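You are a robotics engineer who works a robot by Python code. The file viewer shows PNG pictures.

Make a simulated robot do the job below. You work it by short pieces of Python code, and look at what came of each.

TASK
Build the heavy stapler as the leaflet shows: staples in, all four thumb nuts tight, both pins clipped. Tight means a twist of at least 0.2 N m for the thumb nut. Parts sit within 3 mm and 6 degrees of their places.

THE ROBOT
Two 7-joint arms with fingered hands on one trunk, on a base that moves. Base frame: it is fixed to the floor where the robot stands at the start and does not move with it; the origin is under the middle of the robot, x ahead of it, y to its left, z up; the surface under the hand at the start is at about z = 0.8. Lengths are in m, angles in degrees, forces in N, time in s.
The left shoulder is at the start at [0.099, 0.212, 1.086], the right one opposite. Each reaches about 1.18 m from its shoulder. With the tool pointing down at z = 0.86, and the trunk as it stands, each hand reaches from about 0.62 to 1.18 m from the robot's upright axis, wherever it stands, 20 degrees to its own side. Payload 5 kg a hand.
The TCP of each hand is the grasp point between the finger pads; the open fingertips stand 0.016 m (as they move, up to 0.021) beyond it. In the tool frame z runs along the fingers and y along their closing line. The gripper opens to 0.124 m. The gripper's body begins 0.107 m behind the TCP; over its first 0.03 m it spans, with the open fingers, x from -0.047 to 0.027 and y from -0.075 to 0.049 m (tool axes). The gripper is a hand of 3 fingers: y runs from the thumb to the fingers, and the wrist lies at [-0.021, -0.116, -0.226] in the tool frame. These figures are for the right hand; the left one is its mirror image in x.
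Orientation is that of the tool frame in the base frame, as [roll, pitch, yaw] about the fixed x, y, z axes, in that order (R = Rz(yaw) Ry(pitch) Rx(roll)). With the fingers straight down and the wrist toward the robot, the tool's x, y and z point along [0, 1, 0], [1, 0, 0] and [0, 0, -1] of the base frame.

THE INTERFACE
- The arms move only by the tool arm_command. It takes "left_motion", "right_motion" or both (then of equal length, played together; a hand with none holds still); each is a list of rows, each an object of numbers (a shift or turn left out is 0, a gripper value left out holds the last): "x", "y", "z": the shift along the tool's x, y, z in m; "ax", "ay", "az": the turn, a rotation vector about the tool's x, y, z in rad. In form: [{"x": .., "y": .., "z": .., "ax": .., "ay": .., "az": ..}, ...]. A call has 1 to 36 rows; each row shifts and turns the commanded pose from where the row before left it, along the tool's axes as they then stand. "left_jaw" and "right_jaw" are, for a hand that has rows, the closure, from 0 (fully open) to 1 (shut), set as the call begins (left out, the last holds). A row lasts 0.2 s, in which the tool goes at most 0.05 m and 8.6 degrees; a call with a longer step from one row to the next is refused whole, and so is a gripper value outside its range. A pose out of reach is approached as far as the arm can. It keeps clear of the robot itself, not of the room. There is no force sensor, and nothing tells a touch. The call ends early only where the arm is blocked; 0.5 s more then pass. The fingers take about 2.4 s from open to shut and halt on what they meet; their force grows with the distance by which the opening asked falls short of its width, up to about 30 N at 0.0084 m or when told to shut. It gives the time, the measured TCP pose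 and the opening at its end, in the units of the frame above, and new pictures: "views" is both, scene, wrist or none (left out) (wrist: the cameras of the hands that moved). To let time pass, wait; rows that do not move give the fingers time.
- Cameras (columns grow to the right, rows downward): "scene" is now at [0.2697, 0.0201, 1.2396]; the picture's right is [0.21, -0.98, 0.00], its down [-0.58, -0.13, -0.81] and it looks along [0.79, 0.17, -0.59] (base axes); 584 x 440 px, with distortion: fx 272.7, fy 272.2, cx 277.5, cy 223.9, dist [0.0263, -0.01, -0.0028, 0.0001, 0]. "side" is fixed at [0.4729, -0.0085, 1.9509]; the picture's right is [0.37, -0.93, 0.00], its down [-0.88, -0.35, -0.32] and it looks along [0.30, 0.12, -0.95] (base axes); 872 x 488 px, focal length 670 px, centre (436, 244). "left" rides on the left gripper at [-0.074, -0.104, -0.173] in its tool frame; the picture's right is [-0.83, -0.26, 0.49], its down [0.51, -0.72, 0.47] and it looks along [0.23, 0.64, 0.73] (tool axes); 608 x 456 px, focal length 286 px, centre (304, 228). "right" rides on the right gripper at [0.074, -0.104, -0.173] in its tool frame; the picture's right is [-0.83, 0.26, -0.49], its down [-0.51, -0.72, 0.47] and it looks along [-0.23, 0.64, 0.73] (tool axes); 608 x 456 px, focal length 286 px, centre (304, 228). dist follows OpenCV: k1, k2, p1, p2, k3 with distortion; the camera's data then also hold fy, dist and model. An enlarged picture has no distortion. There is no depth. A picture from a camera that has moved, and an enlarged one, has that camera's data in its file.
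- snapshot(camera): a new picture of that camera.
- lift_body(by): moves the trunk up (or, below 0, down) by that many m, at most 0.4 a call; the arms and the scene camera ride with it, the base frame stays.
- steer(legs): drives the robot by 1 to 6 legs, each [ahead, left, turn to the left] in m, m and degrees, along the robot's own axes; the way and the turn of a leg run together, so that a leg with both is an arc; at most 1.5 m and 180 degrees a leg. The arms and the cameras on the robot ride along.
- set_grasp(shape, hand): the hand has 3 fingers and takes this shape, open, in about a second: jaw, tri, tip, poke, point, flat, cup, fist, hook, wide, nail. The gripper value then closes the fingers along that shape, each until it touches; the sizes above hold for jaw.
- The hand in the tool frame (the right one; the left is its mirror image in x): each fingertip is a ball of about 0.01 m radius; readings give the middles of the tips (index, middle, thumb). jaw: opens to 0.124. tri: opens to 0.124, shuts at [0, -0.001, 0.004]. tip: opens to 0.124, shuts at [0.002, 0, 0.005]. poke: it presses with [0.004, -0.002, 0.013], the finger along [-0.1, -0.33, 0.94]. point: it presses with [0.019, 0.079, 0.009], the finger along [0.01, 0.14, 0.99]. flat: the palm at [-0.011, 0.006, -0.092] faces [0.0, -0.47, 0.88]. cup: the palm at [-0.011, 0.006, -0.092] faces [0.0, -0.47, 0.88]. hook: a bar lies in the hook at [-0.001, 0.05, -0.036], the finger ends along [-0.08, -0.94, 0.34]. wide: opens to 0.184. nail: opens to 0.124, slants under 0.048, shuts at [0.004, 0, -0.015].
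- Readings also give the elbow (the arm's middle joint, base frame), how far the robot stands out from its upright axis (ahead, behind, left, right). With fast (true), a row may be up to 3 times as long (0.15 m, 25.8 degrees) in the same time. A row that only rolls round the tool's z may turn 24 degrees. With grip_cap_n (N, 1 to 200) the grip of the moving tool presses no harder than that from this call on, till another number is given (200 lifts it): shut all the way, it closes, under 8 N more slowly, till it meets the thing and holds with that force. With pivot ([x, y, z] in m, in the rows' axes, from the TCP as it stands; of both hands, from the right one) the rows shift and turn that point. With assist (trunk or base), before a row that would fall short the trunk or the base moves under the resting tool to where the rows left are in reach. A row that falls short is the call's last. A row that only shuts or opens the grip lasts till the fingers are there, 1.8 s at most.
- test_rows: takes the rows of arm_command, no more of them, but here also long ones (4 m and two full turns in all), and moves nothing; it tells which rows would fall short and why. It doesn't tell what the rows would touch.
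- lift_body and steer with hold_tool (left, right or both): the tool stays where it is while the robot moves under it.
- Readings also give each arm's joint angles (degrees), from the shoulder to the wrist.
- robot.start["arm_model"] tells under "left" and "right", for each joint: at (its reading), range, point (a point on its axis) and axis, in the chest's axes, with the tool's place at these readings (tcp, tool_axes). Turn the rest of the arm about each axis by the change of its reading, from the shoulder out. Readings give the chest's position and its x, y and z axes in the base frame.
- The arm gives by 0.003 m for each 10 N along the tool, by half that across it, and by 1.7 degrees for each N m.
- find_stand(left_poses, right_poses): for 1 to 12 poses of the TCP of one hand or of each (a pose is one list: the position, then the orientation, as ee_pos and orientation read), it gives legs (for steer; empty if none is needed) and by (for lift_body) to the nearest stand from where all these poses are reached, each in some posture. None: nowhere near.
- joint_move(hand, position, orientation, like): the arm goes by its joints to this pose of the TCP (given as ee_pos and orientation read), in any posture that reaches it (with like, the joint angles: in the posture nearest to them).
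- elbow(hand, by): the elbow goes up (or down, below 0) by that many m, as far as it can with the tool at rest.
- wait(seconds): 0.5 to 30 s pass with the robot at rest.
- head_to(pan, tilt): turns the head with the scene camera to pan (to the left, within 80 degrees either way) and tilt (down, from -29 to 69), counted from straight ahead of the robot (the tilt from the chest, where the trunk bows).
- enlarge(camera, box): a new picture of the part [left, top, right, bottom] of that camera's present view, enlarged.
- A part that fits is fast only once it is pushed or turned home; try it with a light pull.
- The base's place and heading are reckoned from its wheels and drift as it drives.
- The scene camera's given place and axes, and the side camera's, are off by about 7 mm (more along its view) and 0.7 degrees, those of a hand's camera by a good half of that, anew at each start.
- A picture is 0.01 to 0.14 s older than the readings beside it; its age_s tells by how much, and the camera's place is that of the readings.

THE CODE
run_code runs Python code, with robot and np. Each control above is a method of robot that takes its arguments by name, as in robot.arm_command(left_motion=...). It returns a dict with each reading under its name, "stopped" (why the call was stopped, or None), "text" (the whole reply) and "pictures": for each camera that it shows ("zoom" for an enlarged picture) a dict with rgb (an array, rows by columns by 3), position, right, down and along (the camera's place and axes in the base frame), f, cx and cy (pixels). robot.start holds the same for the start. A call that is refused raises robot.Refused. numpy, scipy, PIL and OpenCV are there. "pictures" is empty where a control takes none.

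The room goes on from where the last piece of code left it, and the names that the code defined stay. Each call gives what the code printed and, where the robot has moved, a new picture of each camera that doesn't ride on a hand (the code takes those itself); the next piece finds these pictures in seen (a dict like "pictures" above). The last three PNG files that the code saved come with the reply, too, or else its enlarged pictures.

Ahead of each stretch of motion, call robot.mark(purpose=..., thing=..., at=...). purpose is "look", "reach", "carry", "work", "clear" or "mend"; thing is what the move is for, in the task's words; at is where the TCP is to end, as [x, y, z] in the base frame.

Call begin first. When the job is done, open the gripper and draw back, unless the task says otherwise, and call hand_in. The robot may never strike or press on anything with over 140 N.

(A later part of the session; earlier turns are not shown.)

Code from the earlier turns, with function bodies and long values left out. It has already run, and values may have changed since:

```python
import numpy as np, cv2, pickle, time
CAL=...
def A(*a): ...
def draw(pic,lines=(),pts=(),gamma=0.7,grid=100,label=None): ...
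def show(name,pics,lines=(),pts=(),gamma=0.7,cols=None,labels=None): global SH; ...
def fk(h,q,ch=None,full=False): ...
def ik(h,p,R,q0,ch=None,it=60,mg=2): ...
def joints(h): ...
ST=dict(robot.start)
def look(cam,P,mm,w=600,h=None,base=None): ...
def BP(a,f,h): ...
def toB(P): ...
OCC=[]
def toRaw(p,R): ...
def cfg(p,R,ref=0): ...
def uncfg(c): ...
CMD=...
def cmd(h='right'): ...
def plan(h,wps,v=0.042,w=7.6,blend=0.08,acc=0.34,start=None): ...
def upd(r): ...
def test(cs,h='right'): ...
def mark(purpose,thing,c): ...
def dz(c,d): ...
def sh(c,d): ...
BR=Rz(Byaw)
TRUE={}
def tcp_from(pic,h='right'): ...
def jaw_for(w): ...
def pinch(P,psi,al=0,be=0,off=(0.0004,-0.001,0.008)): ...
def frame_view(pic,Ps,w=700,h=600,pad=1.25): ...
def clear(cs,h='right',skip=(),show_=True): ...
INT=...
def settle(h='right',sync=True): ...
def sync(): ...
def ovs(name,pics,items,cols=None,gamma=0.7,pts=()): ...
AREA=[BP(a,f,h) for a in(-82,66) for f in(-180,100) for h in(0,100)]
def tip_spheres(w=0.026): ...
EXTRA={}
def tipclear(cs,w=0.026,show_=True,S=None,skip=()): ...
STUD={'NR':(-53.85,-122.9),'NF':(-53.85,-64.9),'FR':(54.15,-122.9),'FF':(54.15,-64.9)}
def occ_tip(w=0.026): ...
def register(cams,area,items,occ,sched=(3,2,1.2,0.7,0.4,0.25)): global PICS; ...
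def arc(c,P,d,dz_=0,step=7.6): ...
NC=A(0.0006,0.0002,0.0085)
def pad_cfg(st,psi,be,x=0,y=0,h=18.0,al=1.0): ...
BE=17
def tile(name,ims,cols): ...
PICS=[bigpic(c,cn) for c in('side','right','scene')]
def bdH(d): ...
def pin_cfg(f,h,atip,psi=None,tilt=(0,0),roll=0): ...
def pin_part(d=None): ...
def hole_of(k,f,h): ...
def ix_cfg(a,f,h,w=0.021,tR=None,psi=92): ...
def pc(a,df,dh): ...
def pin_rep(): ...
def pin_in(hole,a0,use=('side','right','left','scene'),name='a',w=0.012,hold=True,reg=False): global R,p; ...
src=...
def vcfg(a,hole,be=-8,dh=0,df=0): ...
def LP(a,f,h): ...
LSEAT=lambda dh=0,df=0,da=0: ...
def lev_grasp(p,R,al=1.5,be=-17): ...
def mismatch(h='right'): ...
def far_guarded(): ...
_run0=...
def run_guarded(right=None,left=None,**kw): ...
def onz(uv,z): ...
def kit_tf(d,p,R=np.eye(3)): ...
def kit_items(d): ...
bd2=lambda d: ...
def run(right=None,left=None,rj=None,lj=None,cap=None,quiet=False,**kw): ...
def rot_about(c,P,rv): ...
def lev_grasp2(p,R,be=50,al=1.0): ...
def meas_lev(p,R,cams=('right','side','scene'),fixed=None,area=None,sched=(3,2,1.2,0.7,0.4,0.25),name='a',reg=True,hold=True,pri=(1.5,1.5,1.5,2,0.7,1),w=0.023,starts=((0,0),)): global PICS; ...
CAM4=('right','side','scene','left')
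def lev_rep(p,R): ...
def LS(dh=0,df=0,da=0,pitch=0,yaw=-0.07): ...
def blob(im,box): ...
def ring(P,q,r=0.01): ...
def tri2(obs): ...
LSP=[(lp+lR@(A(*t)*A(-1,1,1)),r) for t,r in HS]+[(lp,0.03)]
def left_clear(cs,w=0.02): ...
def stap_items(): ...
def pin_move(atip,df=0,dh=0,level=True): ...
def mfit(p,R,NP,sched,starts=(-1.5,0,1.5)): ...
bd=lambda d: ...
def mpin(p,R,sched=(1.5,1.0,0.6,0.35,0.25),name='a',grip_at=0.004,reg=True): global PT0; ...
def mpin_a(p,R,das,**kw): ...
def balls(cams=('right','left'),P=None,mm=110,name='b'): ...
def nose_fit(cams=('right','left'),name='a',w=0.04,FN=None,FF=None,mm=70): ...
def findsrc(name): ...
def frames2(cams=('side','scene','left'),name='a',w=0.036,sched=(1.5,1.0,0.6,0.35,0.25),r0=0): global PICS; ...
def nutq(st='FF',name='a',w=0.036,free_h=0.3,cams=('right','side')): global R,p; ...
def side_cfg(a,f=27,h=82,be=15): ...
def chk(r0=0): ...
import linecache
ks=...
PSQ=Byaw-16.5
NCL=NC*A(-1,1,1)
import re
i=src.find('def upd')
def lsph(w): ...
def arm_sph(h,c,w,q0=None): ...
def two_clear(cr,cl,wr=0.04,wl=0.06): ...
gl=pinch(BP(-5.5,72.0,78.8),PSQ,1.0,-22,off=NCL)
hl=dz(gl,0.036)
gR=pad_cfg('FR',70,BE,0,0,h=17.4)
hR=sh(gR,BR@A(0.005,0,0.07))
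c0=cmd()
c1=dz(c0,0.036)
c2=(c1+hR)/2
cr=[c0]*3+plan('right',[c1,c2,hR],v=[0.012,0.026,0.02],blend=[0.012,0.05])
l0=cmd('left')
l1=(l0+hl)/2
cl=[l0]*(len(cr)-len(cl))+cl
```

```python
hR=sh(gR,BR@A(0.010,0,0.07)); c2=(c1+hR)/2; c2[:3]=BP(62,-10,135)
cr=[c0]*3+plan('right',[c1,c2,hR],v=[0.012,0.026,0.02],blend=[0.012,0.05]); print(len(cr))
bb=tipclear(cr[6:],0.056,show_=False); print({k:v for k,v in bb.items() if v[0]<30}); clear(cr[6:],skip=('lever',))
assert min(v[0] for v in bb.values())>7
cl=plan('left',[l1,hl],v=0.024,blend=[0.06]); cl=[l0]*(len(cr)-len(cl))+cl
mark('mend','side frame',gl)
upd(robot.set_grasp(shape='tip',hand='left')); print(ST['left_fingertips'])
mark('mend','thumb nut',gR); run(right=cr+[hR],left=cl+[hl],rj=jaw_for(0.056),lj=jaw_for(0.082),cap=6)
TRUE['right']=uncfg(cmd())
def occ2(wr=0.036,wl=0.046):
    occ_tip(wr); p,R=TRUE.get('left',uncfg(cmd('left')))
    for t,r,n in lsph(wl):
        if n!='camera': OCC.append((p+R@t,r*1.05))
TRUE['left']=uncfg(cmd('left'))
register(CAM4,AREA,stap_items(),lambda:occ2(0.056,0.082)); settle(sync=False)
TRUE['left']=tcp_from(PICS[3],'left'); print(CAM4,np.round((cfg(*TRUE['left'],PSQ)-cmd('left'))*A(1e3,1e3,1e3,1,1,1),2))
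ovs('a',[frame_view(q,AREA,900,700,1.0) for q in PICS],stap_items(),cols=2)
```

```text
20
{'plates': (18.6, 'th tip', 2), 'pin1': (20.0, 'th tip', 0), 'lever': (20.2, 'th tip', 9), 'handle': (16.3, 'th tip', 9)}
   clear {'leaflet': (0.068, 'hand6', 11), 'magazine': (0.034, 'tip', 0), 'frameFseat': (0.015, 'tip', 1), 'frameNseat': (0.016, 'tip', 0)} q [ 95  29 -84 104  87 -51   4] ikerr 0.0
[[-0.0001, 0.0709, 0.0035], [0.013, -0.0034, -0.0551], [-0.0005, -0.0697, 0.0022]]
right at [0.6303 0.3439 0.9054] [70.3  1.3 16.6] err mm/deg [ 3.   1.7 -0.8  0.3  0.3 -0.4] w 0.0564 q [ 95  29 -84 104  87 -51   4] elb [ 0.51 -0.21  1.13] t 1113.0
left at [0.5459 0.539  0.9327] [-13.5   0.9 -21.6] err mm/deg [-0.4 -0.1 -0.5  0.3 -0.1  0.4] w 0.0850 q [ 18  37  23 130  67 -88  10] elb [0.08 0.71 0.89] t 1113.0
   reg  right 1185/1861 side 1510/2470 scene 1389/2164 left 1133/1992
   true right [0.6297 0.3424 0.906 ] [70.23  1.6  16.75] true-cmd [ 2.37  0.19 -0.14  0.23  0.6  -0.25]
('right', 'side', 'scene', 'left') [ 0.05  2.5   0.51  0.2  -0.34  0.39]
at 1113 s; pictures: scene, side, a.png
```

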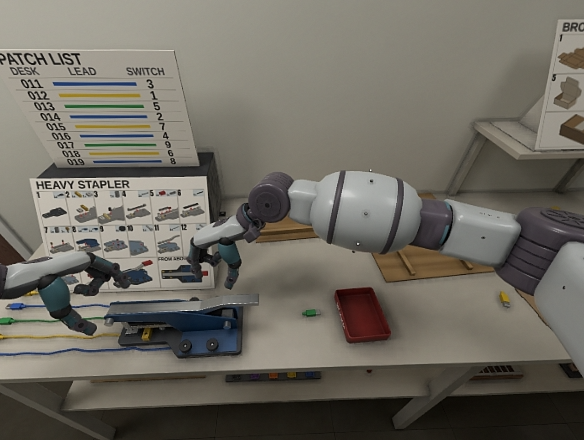

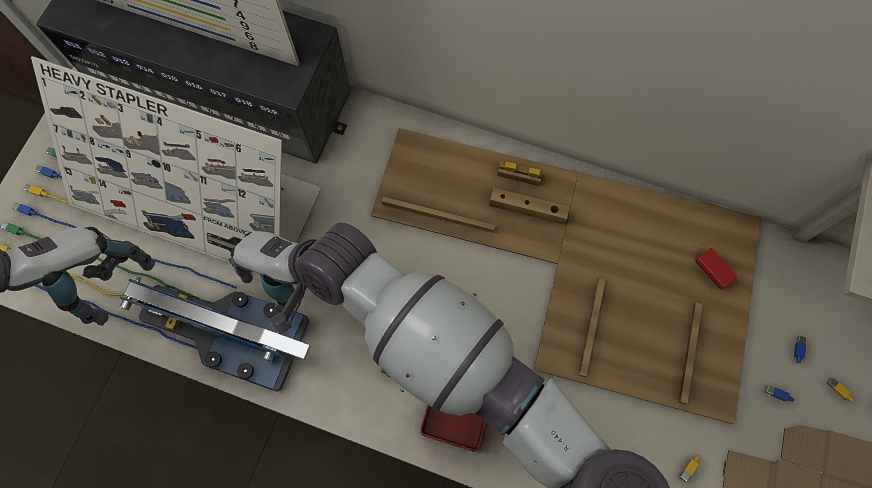

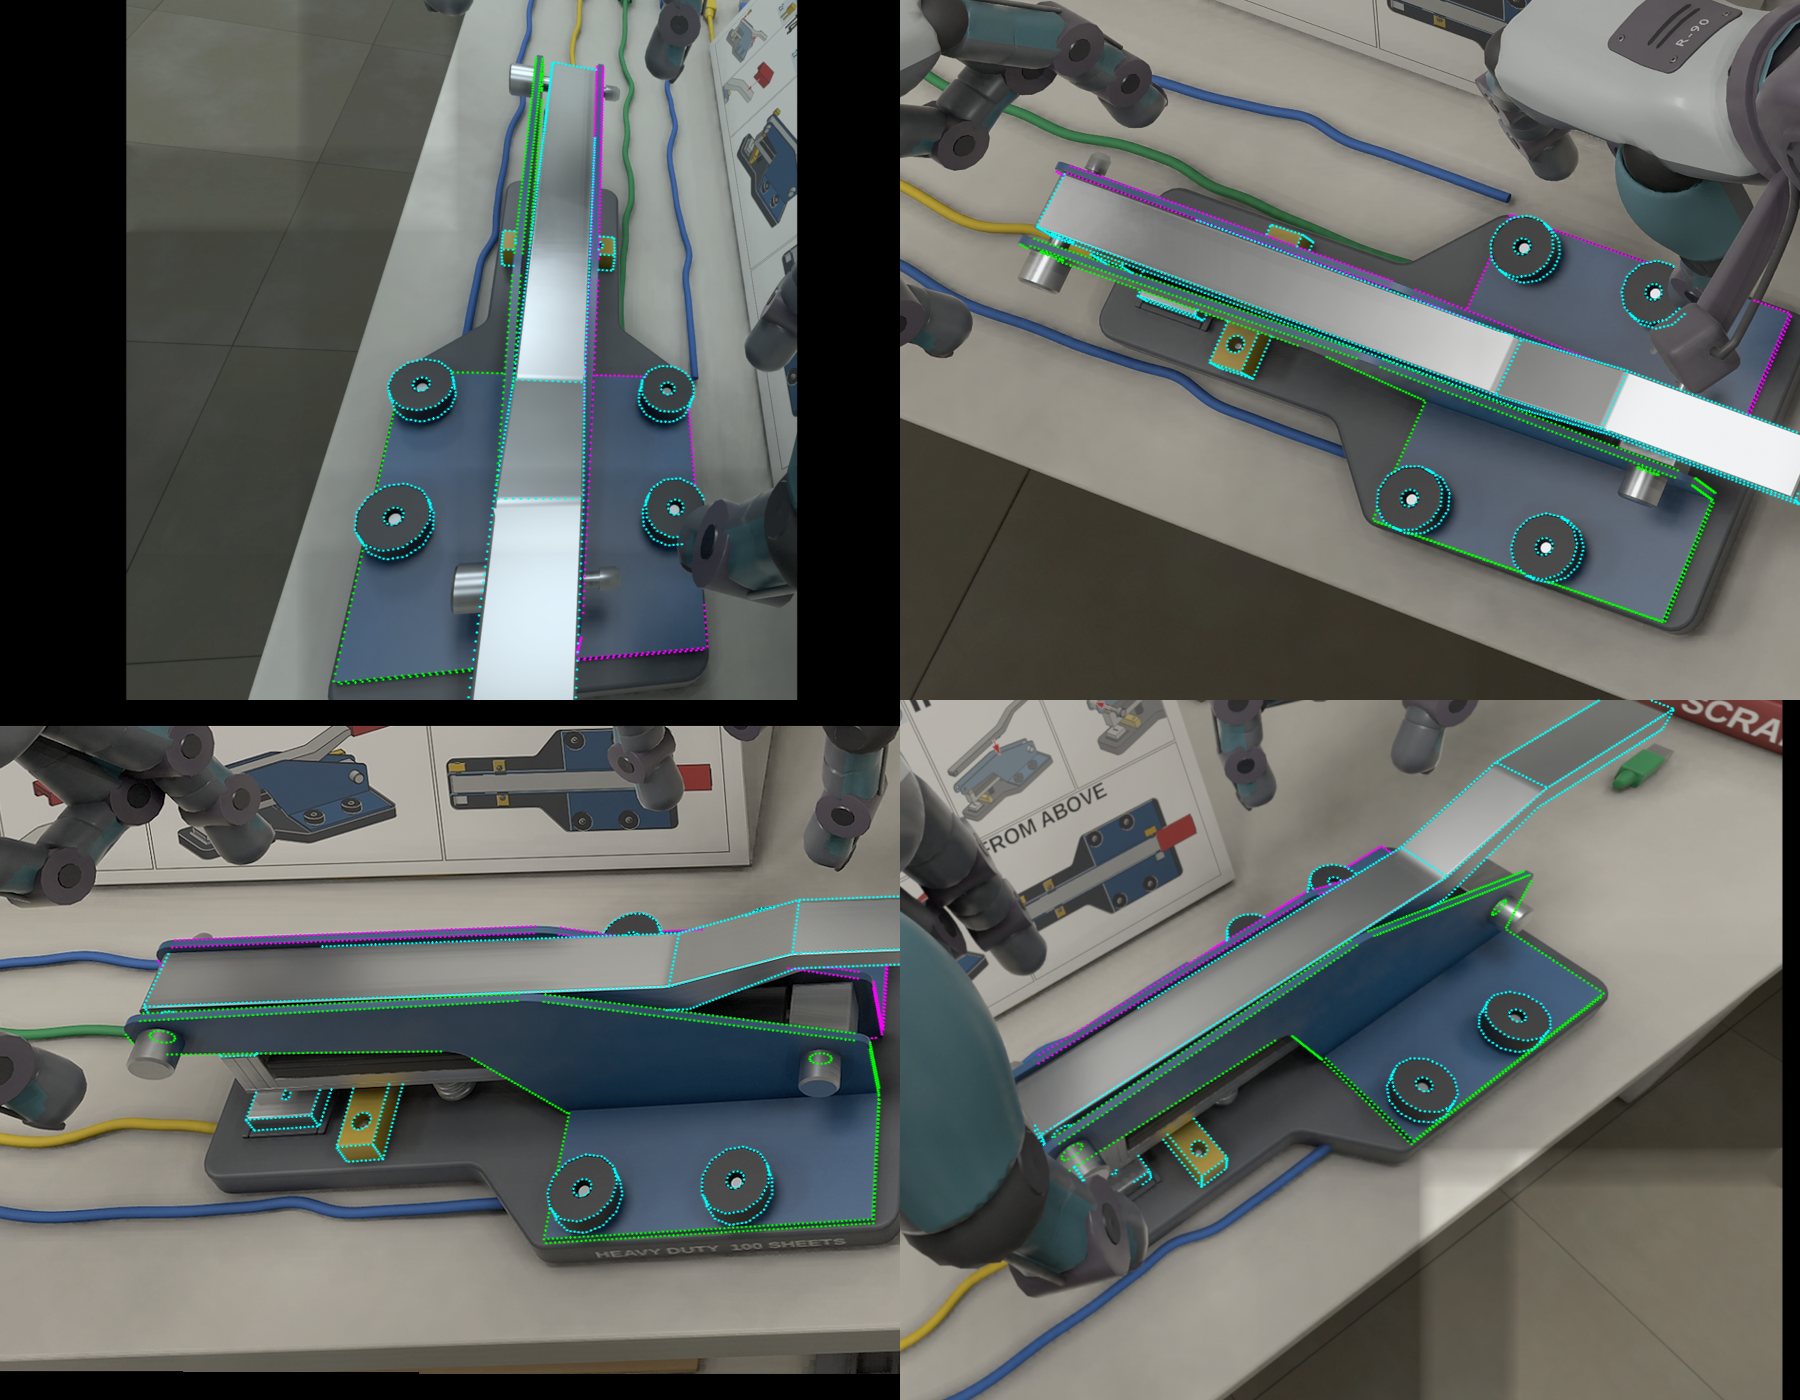

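```python
def lballs(cams=('side','scene'),mm=130,name='b'):
    tp,tR=TRUE['left']; ft=np.array(ST['left_fingertips']); B=[tp+tR@(ft[0]+A(0,0,0.0035)),tp+tR@(ft[2]+A(0,0,0.0045))]
    print('   L index',np.round(toB(B[0]),1),'thumb',np.round(toB(B[1]),1),'w',ST['left_gripper_width'])
    tile(name,[draw(q,[ring(B[0],q,0.009),ring(B[1],q)],(),0.7) for q in [look(c,(B[0]+B[1])/2,mm,900) for c in cams]],len(cams))
lballs(mm=150)
_occ_tip0=occ_tip if occ_tip.__name__=='occ_tip' else _occ_tip0
WL=[0.082]
def occ_tip_both(w=0.026):
    _occ_tip0(w)
    if WL[0]:
        p,R=TRUE['left']
        for t,r,n in lsph(WL[0]):
            if n!='camera': OCC.append((p+R@t,r*1.05))
occ_tip=occ_tip_both
frames2(cams=('side','scene','left','right'),name='a',w=0.056)
show('c',[look('side',BP(20,83,78),30,900),look('side',BP(20,-155,35),30,900)])
```

```text
L index [ 43.8  60.3 115.4] thumb [-56.1  89.7 114.3] w 0.085
   noses -13.20 14.69 width 33.89 | rear -11.93 12.08 | lever nose 2.74 [1213, 1106, 996, 1057]
at 1113 s; pictures: b.png, a.png, c.png
```

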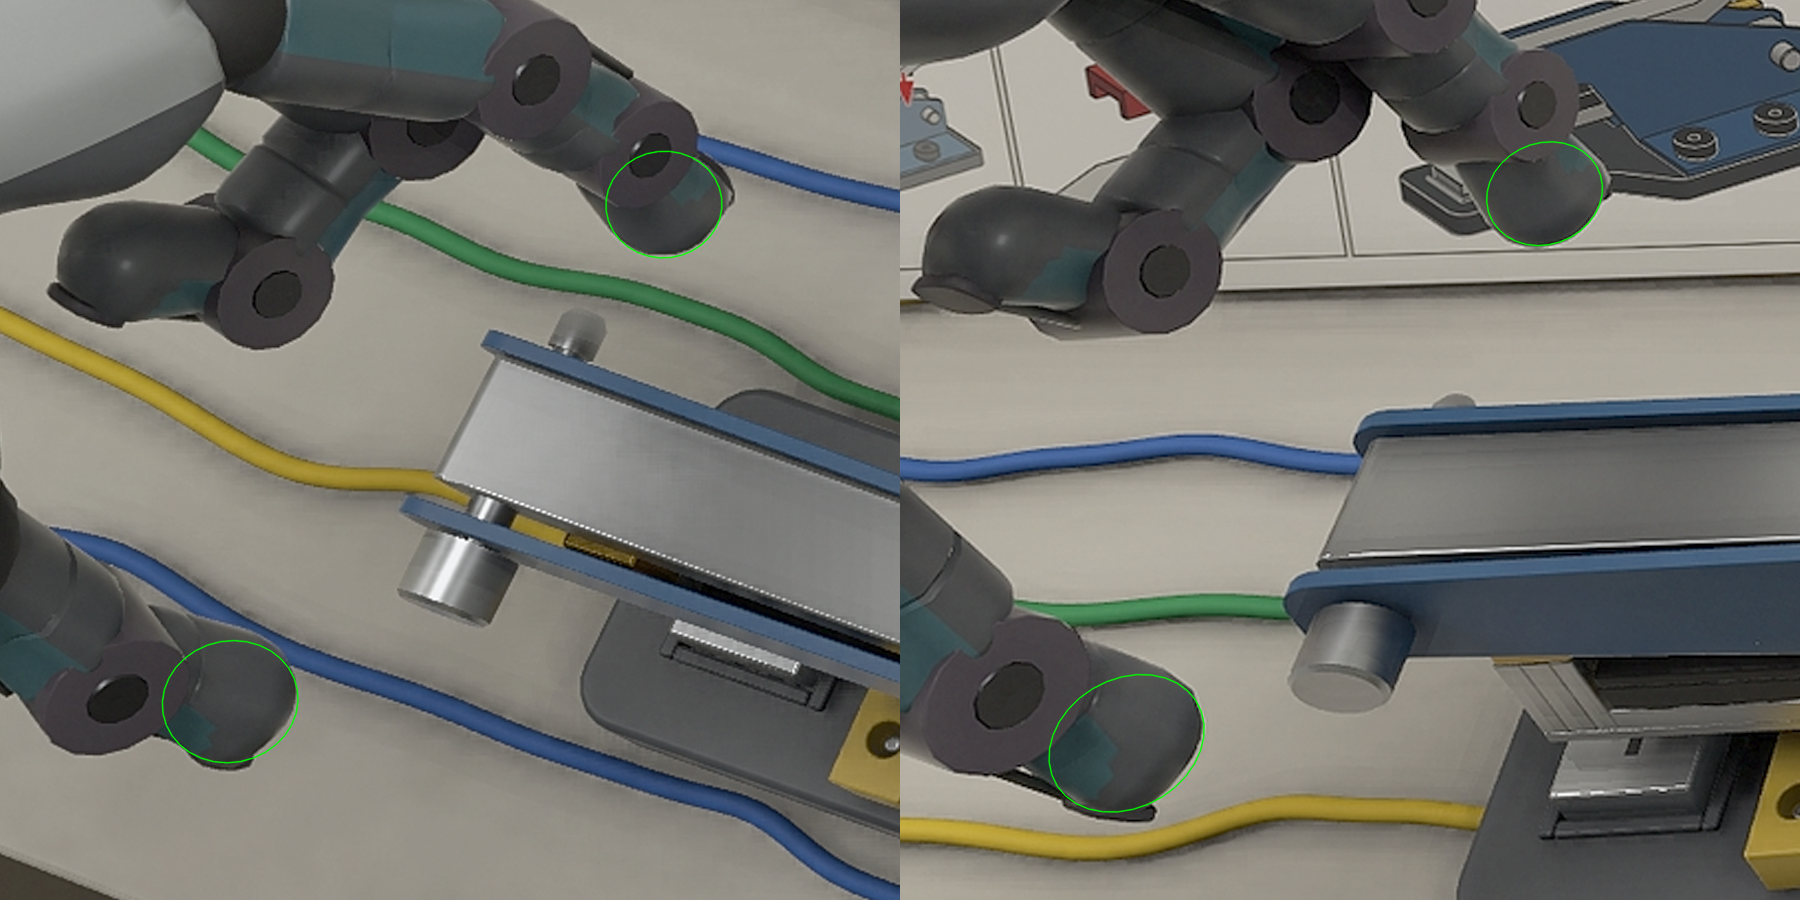

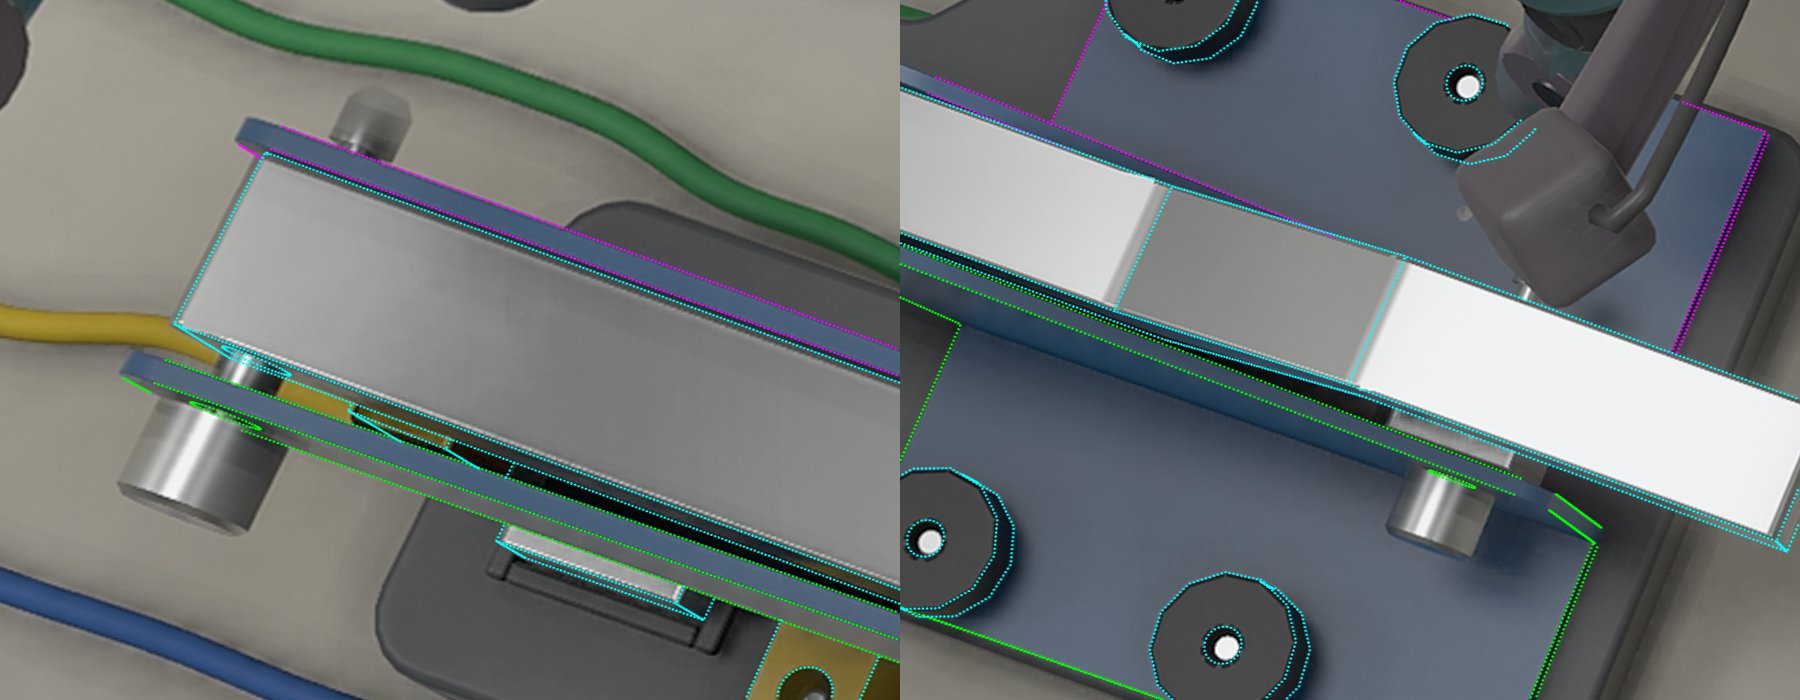

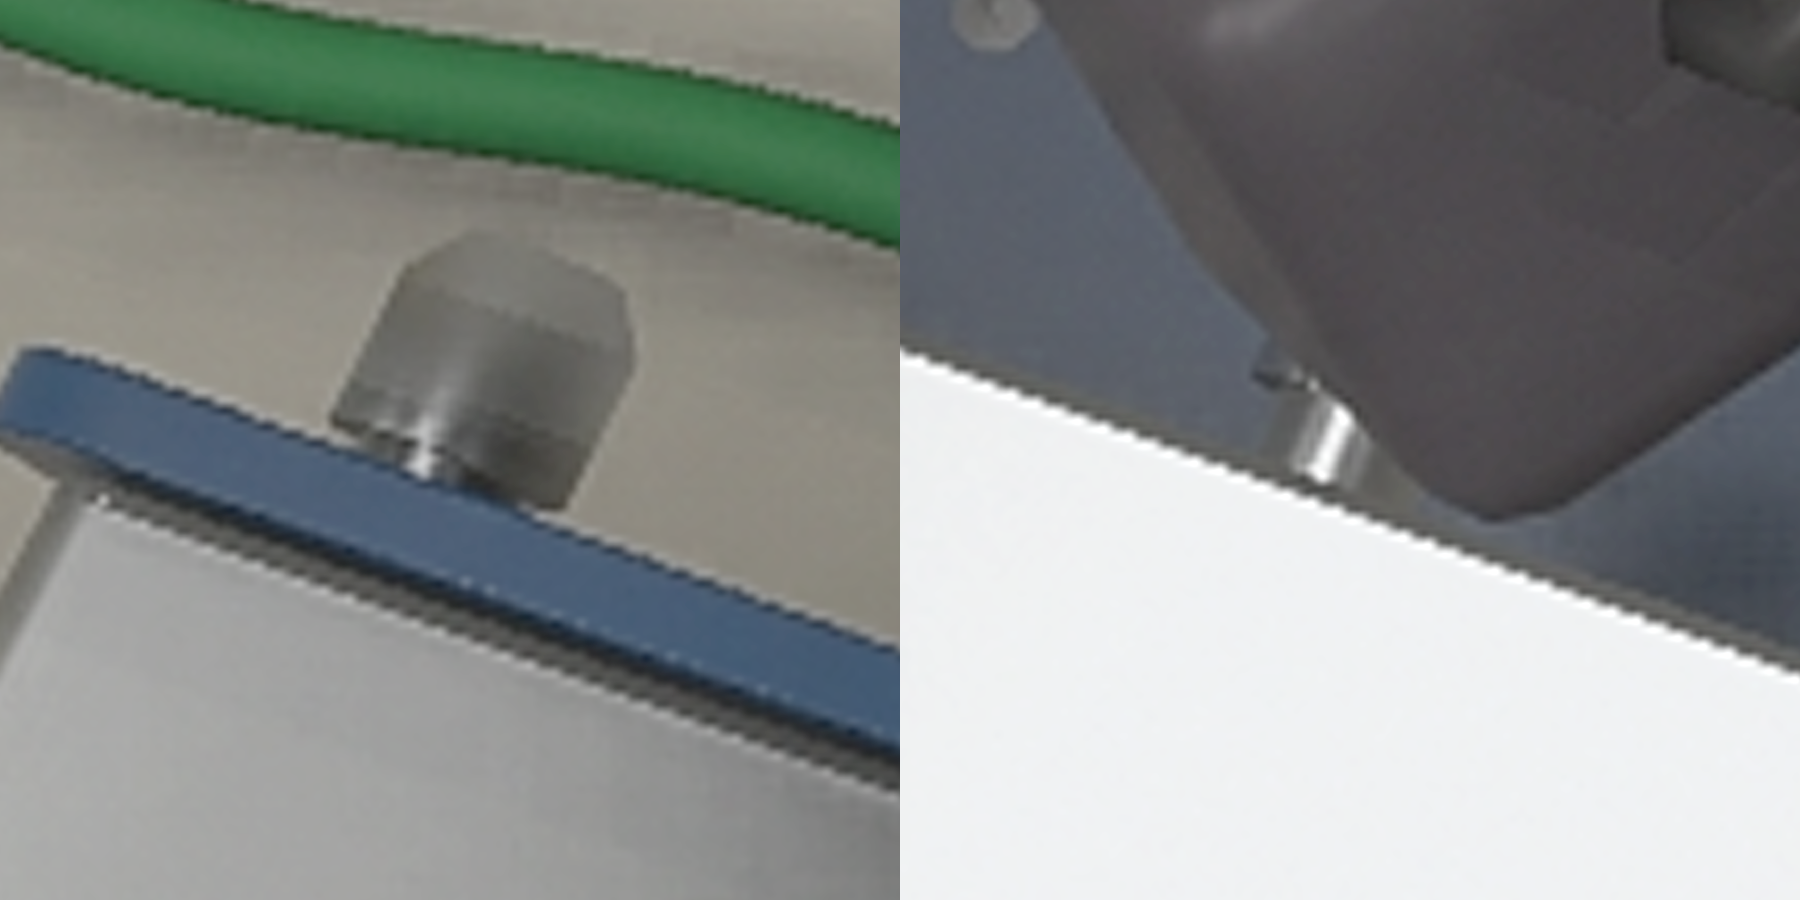

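```python
sync(); CMD['left']=toRaw(*TRUE['left']); INT['left']=CMD['left']
gl=pinch(BP(-5.5,73.0,78.8),PSQ,1.0,-22,off=NCL); CUR='nutA'
gR=pad_cfg('FR',70,BE,0,0,h=17.4)
cr=plan('right',[sh(gR,BR@A(0.002,0,0.03)),gR],v=[0.014,0.008],blend=[0.01]); tipclear(cr,0.036,skip=('nutA',))
cl=plan('left',[gl],v=0.007)
mark('mend','thumb nut',gR); run(right=cr+[gR],left=cl,rj=jaw_for(0.035),lj=jaw_for(0.066),cap=6)
def regs(wr=0.036):
    TRUE['right']=uncfg(cmd()); TRUE['left']=uncfg(cmd('left')); register(CAM4,AREA,stap_items(),lambda:occ_tip(wr)); TRUE['left']=tcp_from(PICS[3],'left')
    print('   true-cmd R',np.round((cfg(*TRUE['right'],cmd()[3])-cmd())*A(1e3,1e3,1e3,1,1,1),2),'L',np.round((cfg(*TRUE['left'],cmd('left')[3])-cmd('left'))*A(1e3,1e3,1e3,1,1,1),2))
WL[0]=0.066; regs(); lballs(mm=120); nutq('FR',name='a')
```

```text
tipclear {'plates': (15.7, 'th ip', 7), 'leaflet': (35.0, 'mi pip', 7), 'flange': (3.0, 'th tip', 7), 'pinholder': (317.5, 'wrist', 7), 'clips': (370.0, 'wrist', 7), 'wall': (356.7, 'wrist', 0), 'pin1': (149.8, 'ix pip', 6), 'nutB': (77.5, 'th tip', 7), 'nutC': (98.2, 'ix tip', 7), 'nutD': (3.4, 'ix dip', 7), 'lever': (46.5, 'ix tip', 2), 'handle': (23.4, 'th ip', 3), 'pin2': (2.9, 'th ip', 7)}
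right at [0.6179 0.3418 0.8358] [69.9  0.7 16.8] err mm/deg [ 0.6  0.1 -0.3 -0.1 -0.3 -0.2] w 0.0363 q [ 91  28 -87 102  83 -48   3] elb [ 0.5  -0.21  1.09] t 1115.0
left at [0.547  0.5377 0.8958] [-13.7   1.2 -22.2] err mm/deg [ 0.7 -2.3 -1.5  0.1  0.2 -0.2] w 0.0680 q [ 16  35  22 128  65 -85   7] elb [0.06 0.69 0.88] t 1115.0
   reg  right 1394/1871 side 1462/2436 scene 1393/2198 left 1185/1962
   true-cmd R [ 0.36 -0.09  1.26 -0.04 -0.26 -0.09] L [ 0.1   0.03  0.28  0.1  -0.17 -0.04]
   L index [35.2 60.8 79.7] thumb [-47.4  85.4  78.2] w 0.068
   psi 70.0 lag cam 0.04 read -0.13 | nut h 3.48 yaw 17.3 sc 366 | pads [ 0.3 -0.2 18.8] w 36.3 shear 1.2
at 1115 s; pictures: scene, side, b.png, a.png
```

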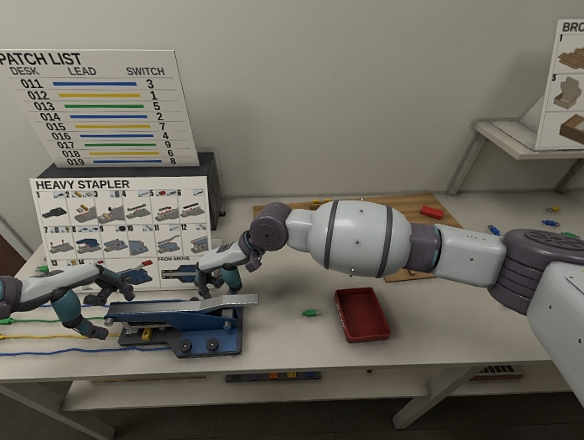

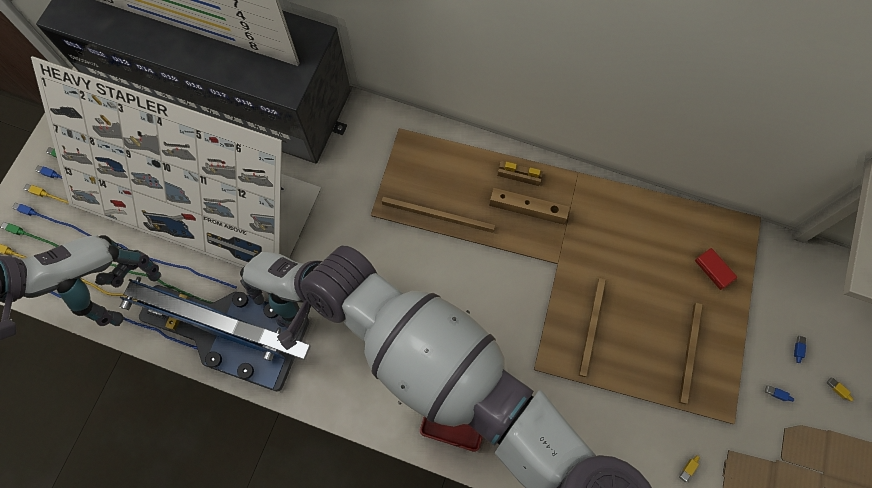

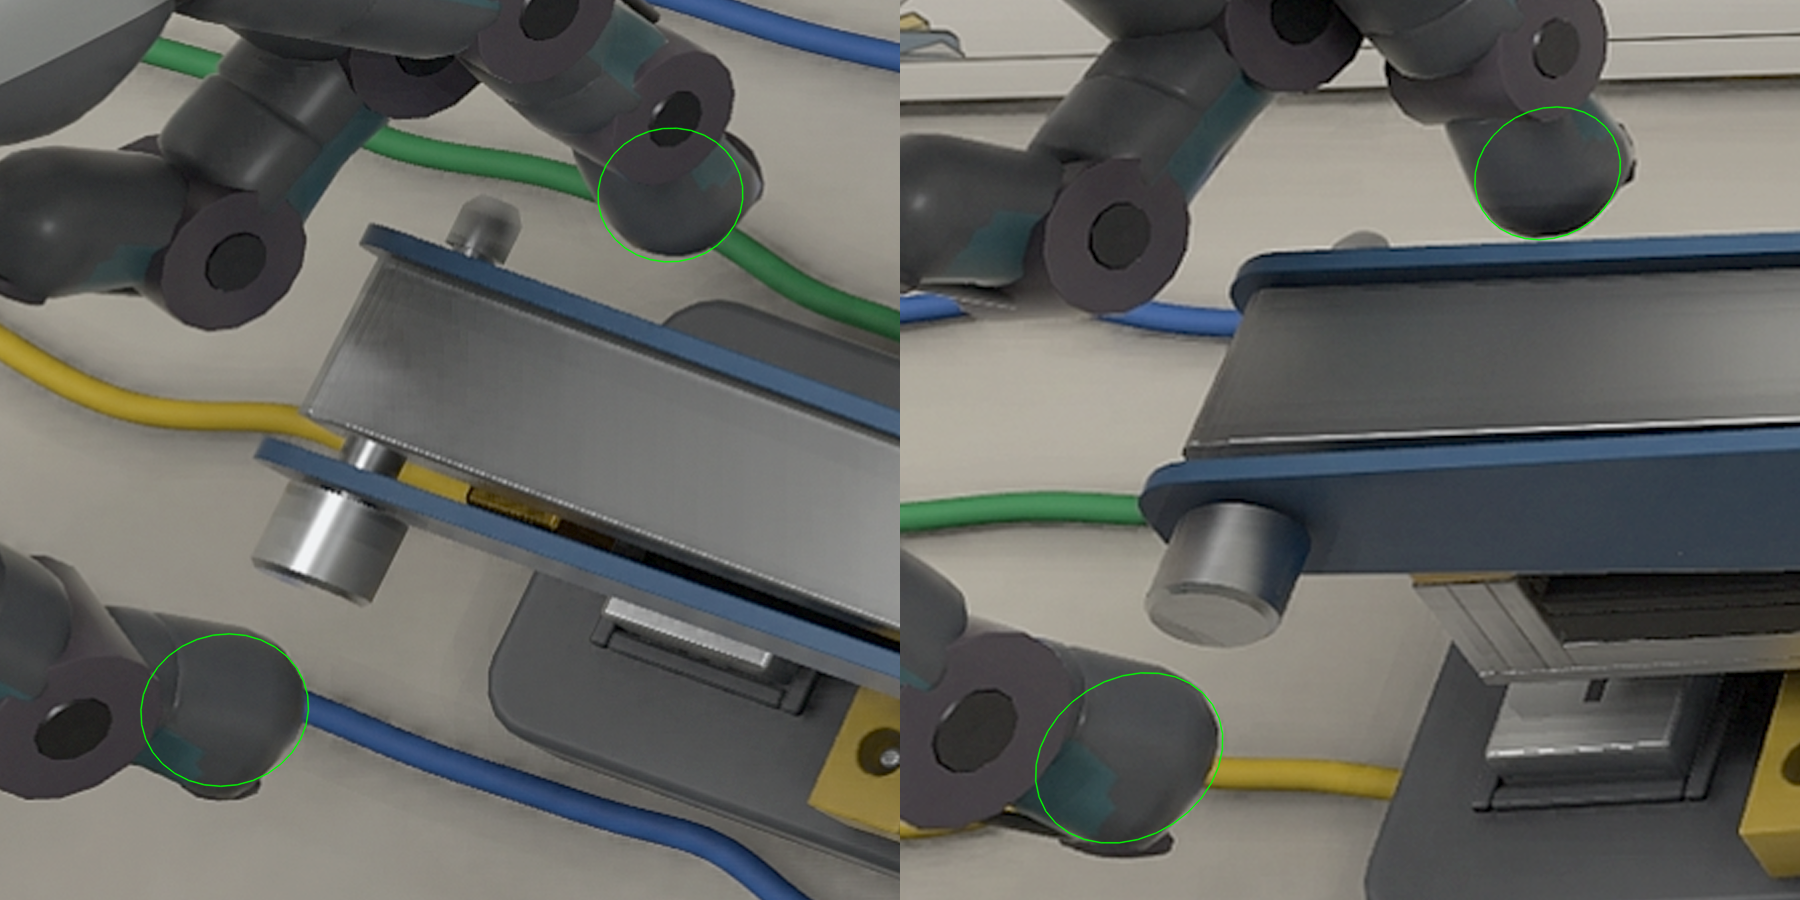

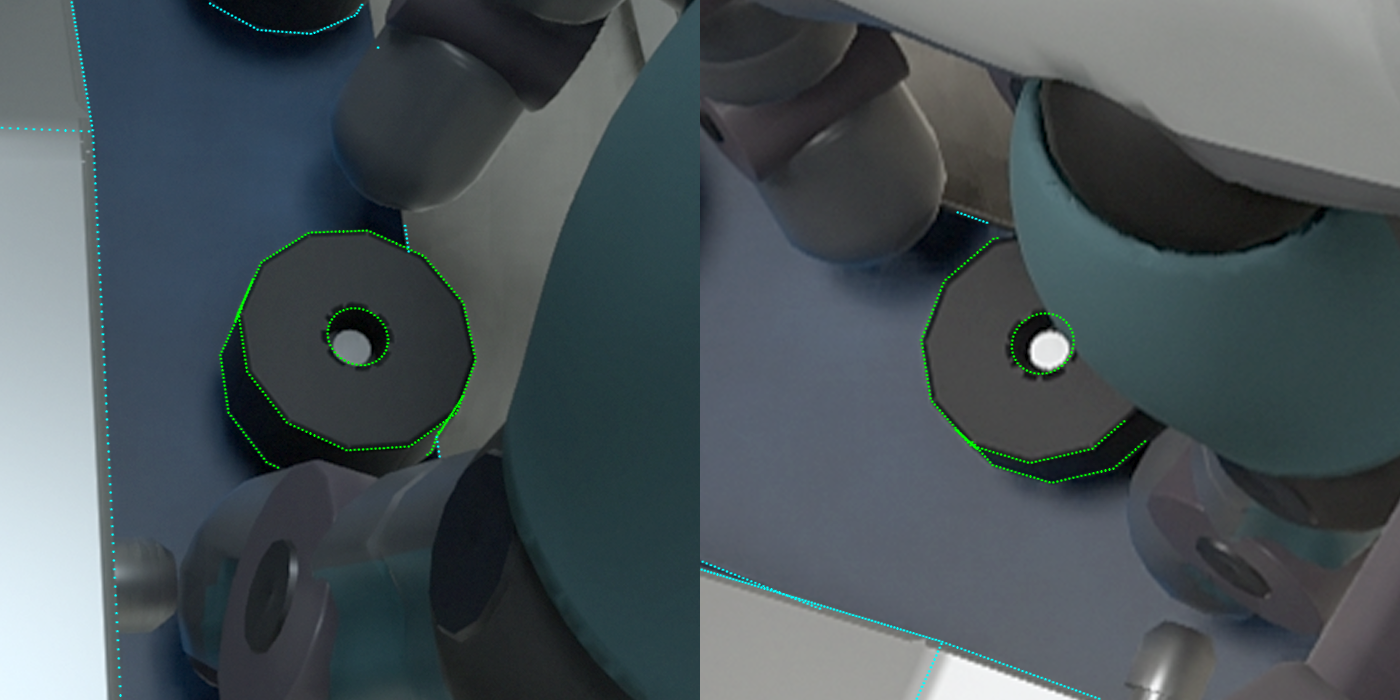

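```python
mark('mend','side frame',gl); run(left=[sh(cmd('left'),BR@A(0,0.0005,0))]*4,lj=jaw_for(0.0405),cap=12); WL[0]=0.044
sync(); Pax=BP(*STUD['FR'],5); mark('mend','thumb nut',gR)
c=pad_cfg('FR',cmd()[3],BE,0,0,h=16.7); run(right=[c]*3,rj=1.0,cap=26,quiet=True); nutq('FR',name=None,w=0.024)
run(right=arc(cmd(),Pax,20),quiet=True); nutq('FR',w=0.024)
regs(0.024); frames2(cams=('side','scene','left','right'),name='c',w=0.024); lballs(mm=110)
```

```text
left at [0.5467 0.5375 0.896 ] [-13.4   1.1 -22.3] err mm/deg [ 0.4 -3.  -1.3  0.4  0.1 -0.3] w 0.0438 q [ 16  35  22 128  65 -85   7] elb [0.07 0.69 0.88] t 1117.0
   psi 70.0 lag cam 0.09 read -0.09 | nut h 3.61 yaw 18.5 sc 255 | pads [ 0.4 -0.1 17.5] w 19.3 shear 1.4
   psi 90.0 lag cam -0.63 read -0.66 | nut h 3.36 yaw 22.5 sc 319 | pads [ 2.   0.3 16.9] w 17.5 shear -3.1
   reg  right 1300/1881 side 1441/2428 scene 1374/2176 left 1179/1933
   true-cmd R [ 2.12  0.35  1.01 -0.63 -0.08 -0.65] L [-0.17 -0.84  0.56  0.32 -0.22 -0.  ]
   noses -13.15 14.68 width 33.84 | rear -11.97 12.01 | lever nose 2.68 [1158, 1129, 915, 1098]
   L index [24.1 63.8 80.2] thumb [-36.6  81.1  80.4] w 0.0438
at 1119 s; pictures: scene, side, a.png, c.png, b.png
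```

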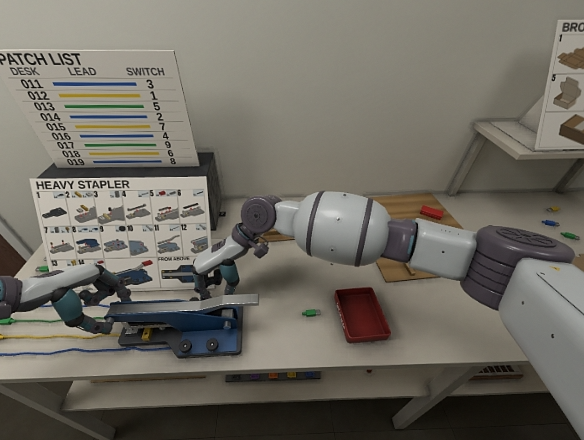

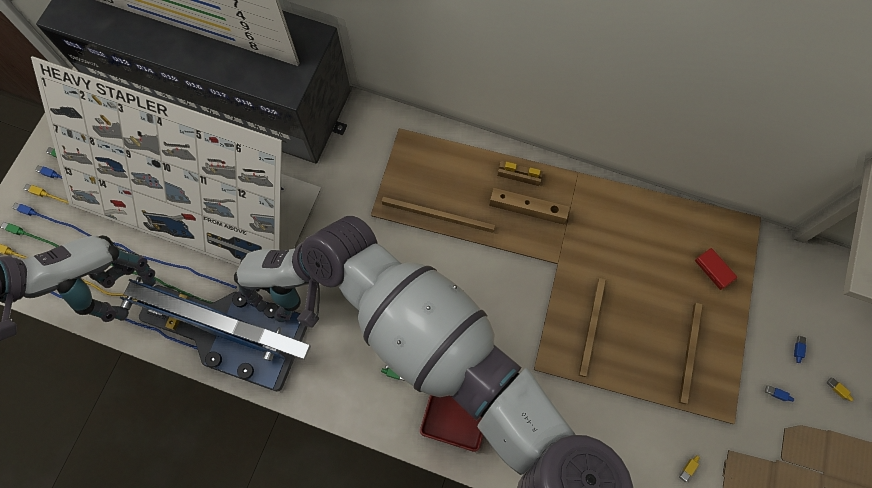

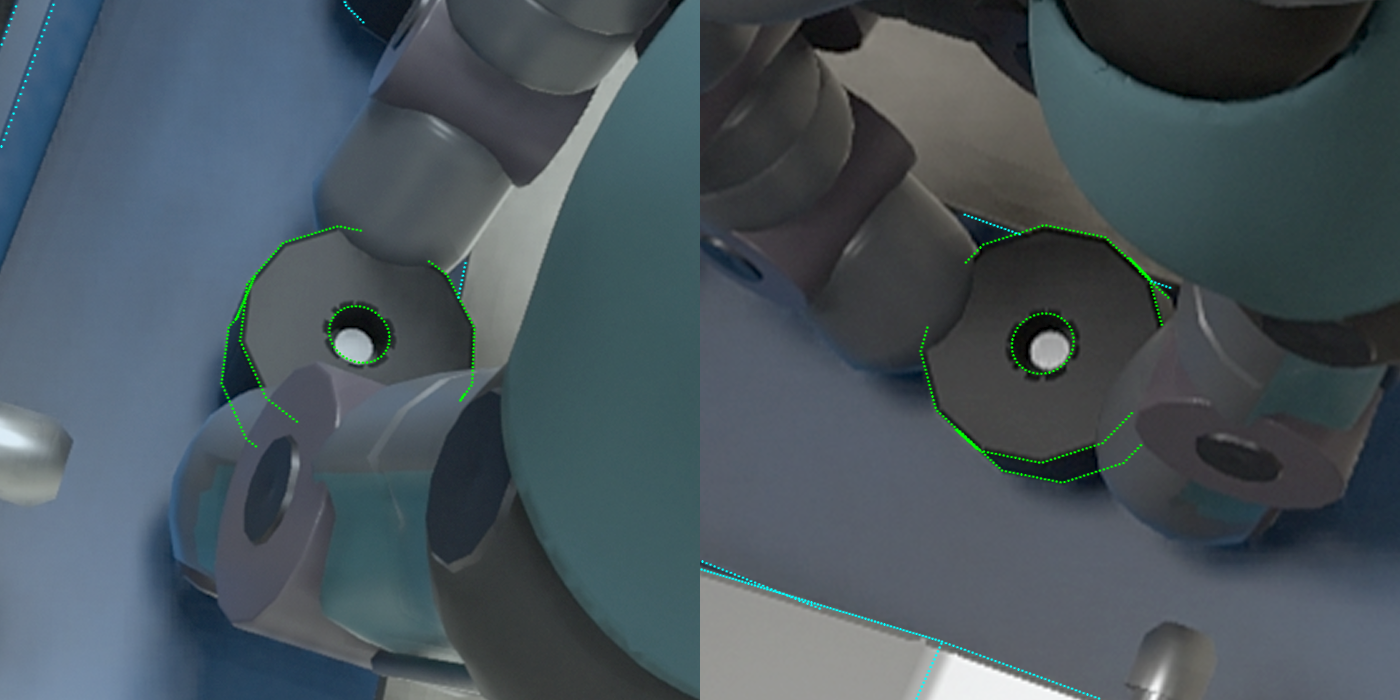

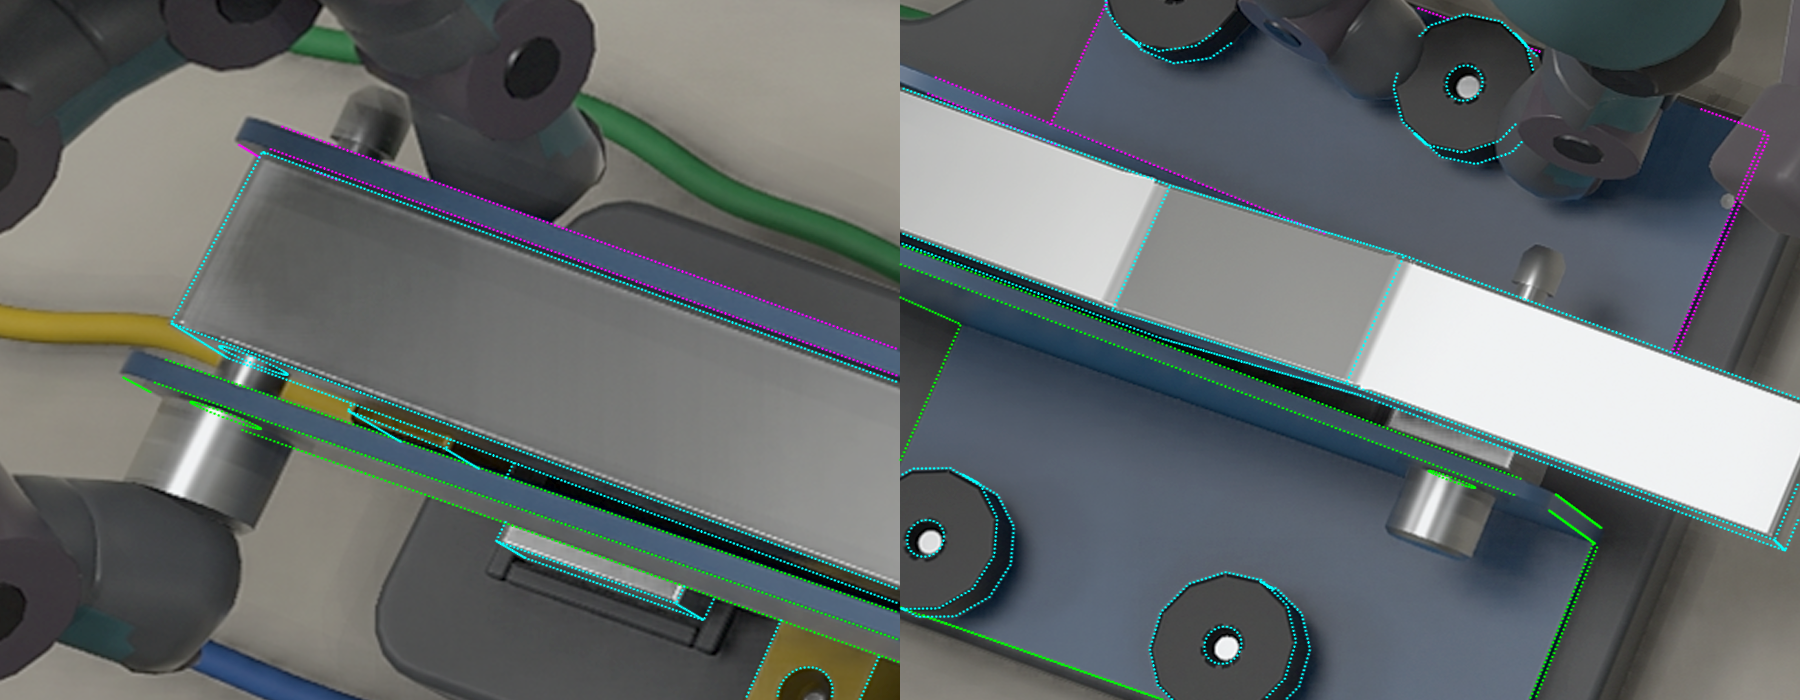

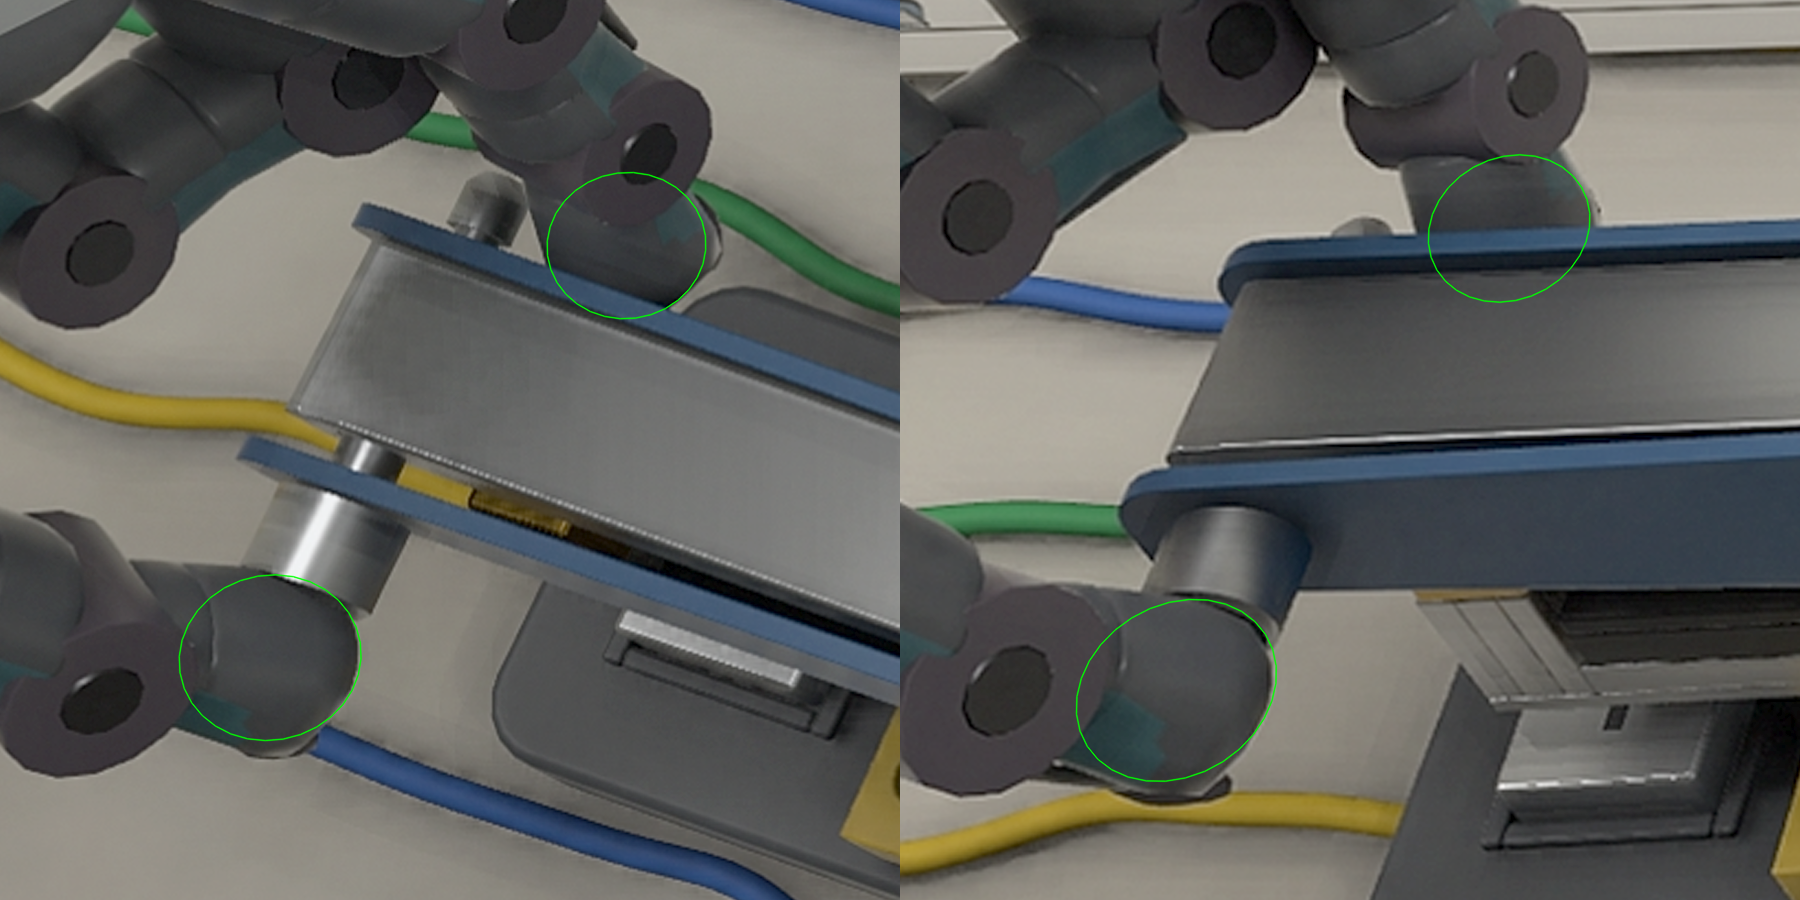

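```python
run(right=arc(cmd(),Pax,13),quiet=True); nutq('FR',w=0.024,name=None); print(ST['left_gripper_width'])
run(right=arc(cmd(),Pax,13),quiet=True); nutq('FR',w=0.024); print(ST['left_gripper_width'])
regs(0.024); frames2(cams=('side','scene','left','right'),name='c',w=0.024)
```

```text
psi 103.0 lag cam -0.12 read -0.31 | nut h 3.40 yaw 13.6 sc 261 | pads [ 0.9 -1.4 18.1] w 14.3 shear 22.7
0.044
   psi 116.0 lag cam 0.06 read -0.26 | nut h 3.37 yaw 2.7 sc 265 | pads [ 2.1  1.9 17.3] w 16.2 shear 1.5
0.0437
   reg  right 864/1509 side 1453/2404 scene 1398/2159 left 1197/1916
   true-cmd R [ 2.46  2.05  1.11 -0.06  0.35 -0.28] L [-0.13 -0.64  0.36  0.36 -0.32 -0.04]
   noses -13.16 14.76 width 33.91 | rear -11.99 11.90 | lever nose 2.74 [1200, 1114, 930, 849]
at 1121 s; pictures: scene, side, a.png, c.png
```

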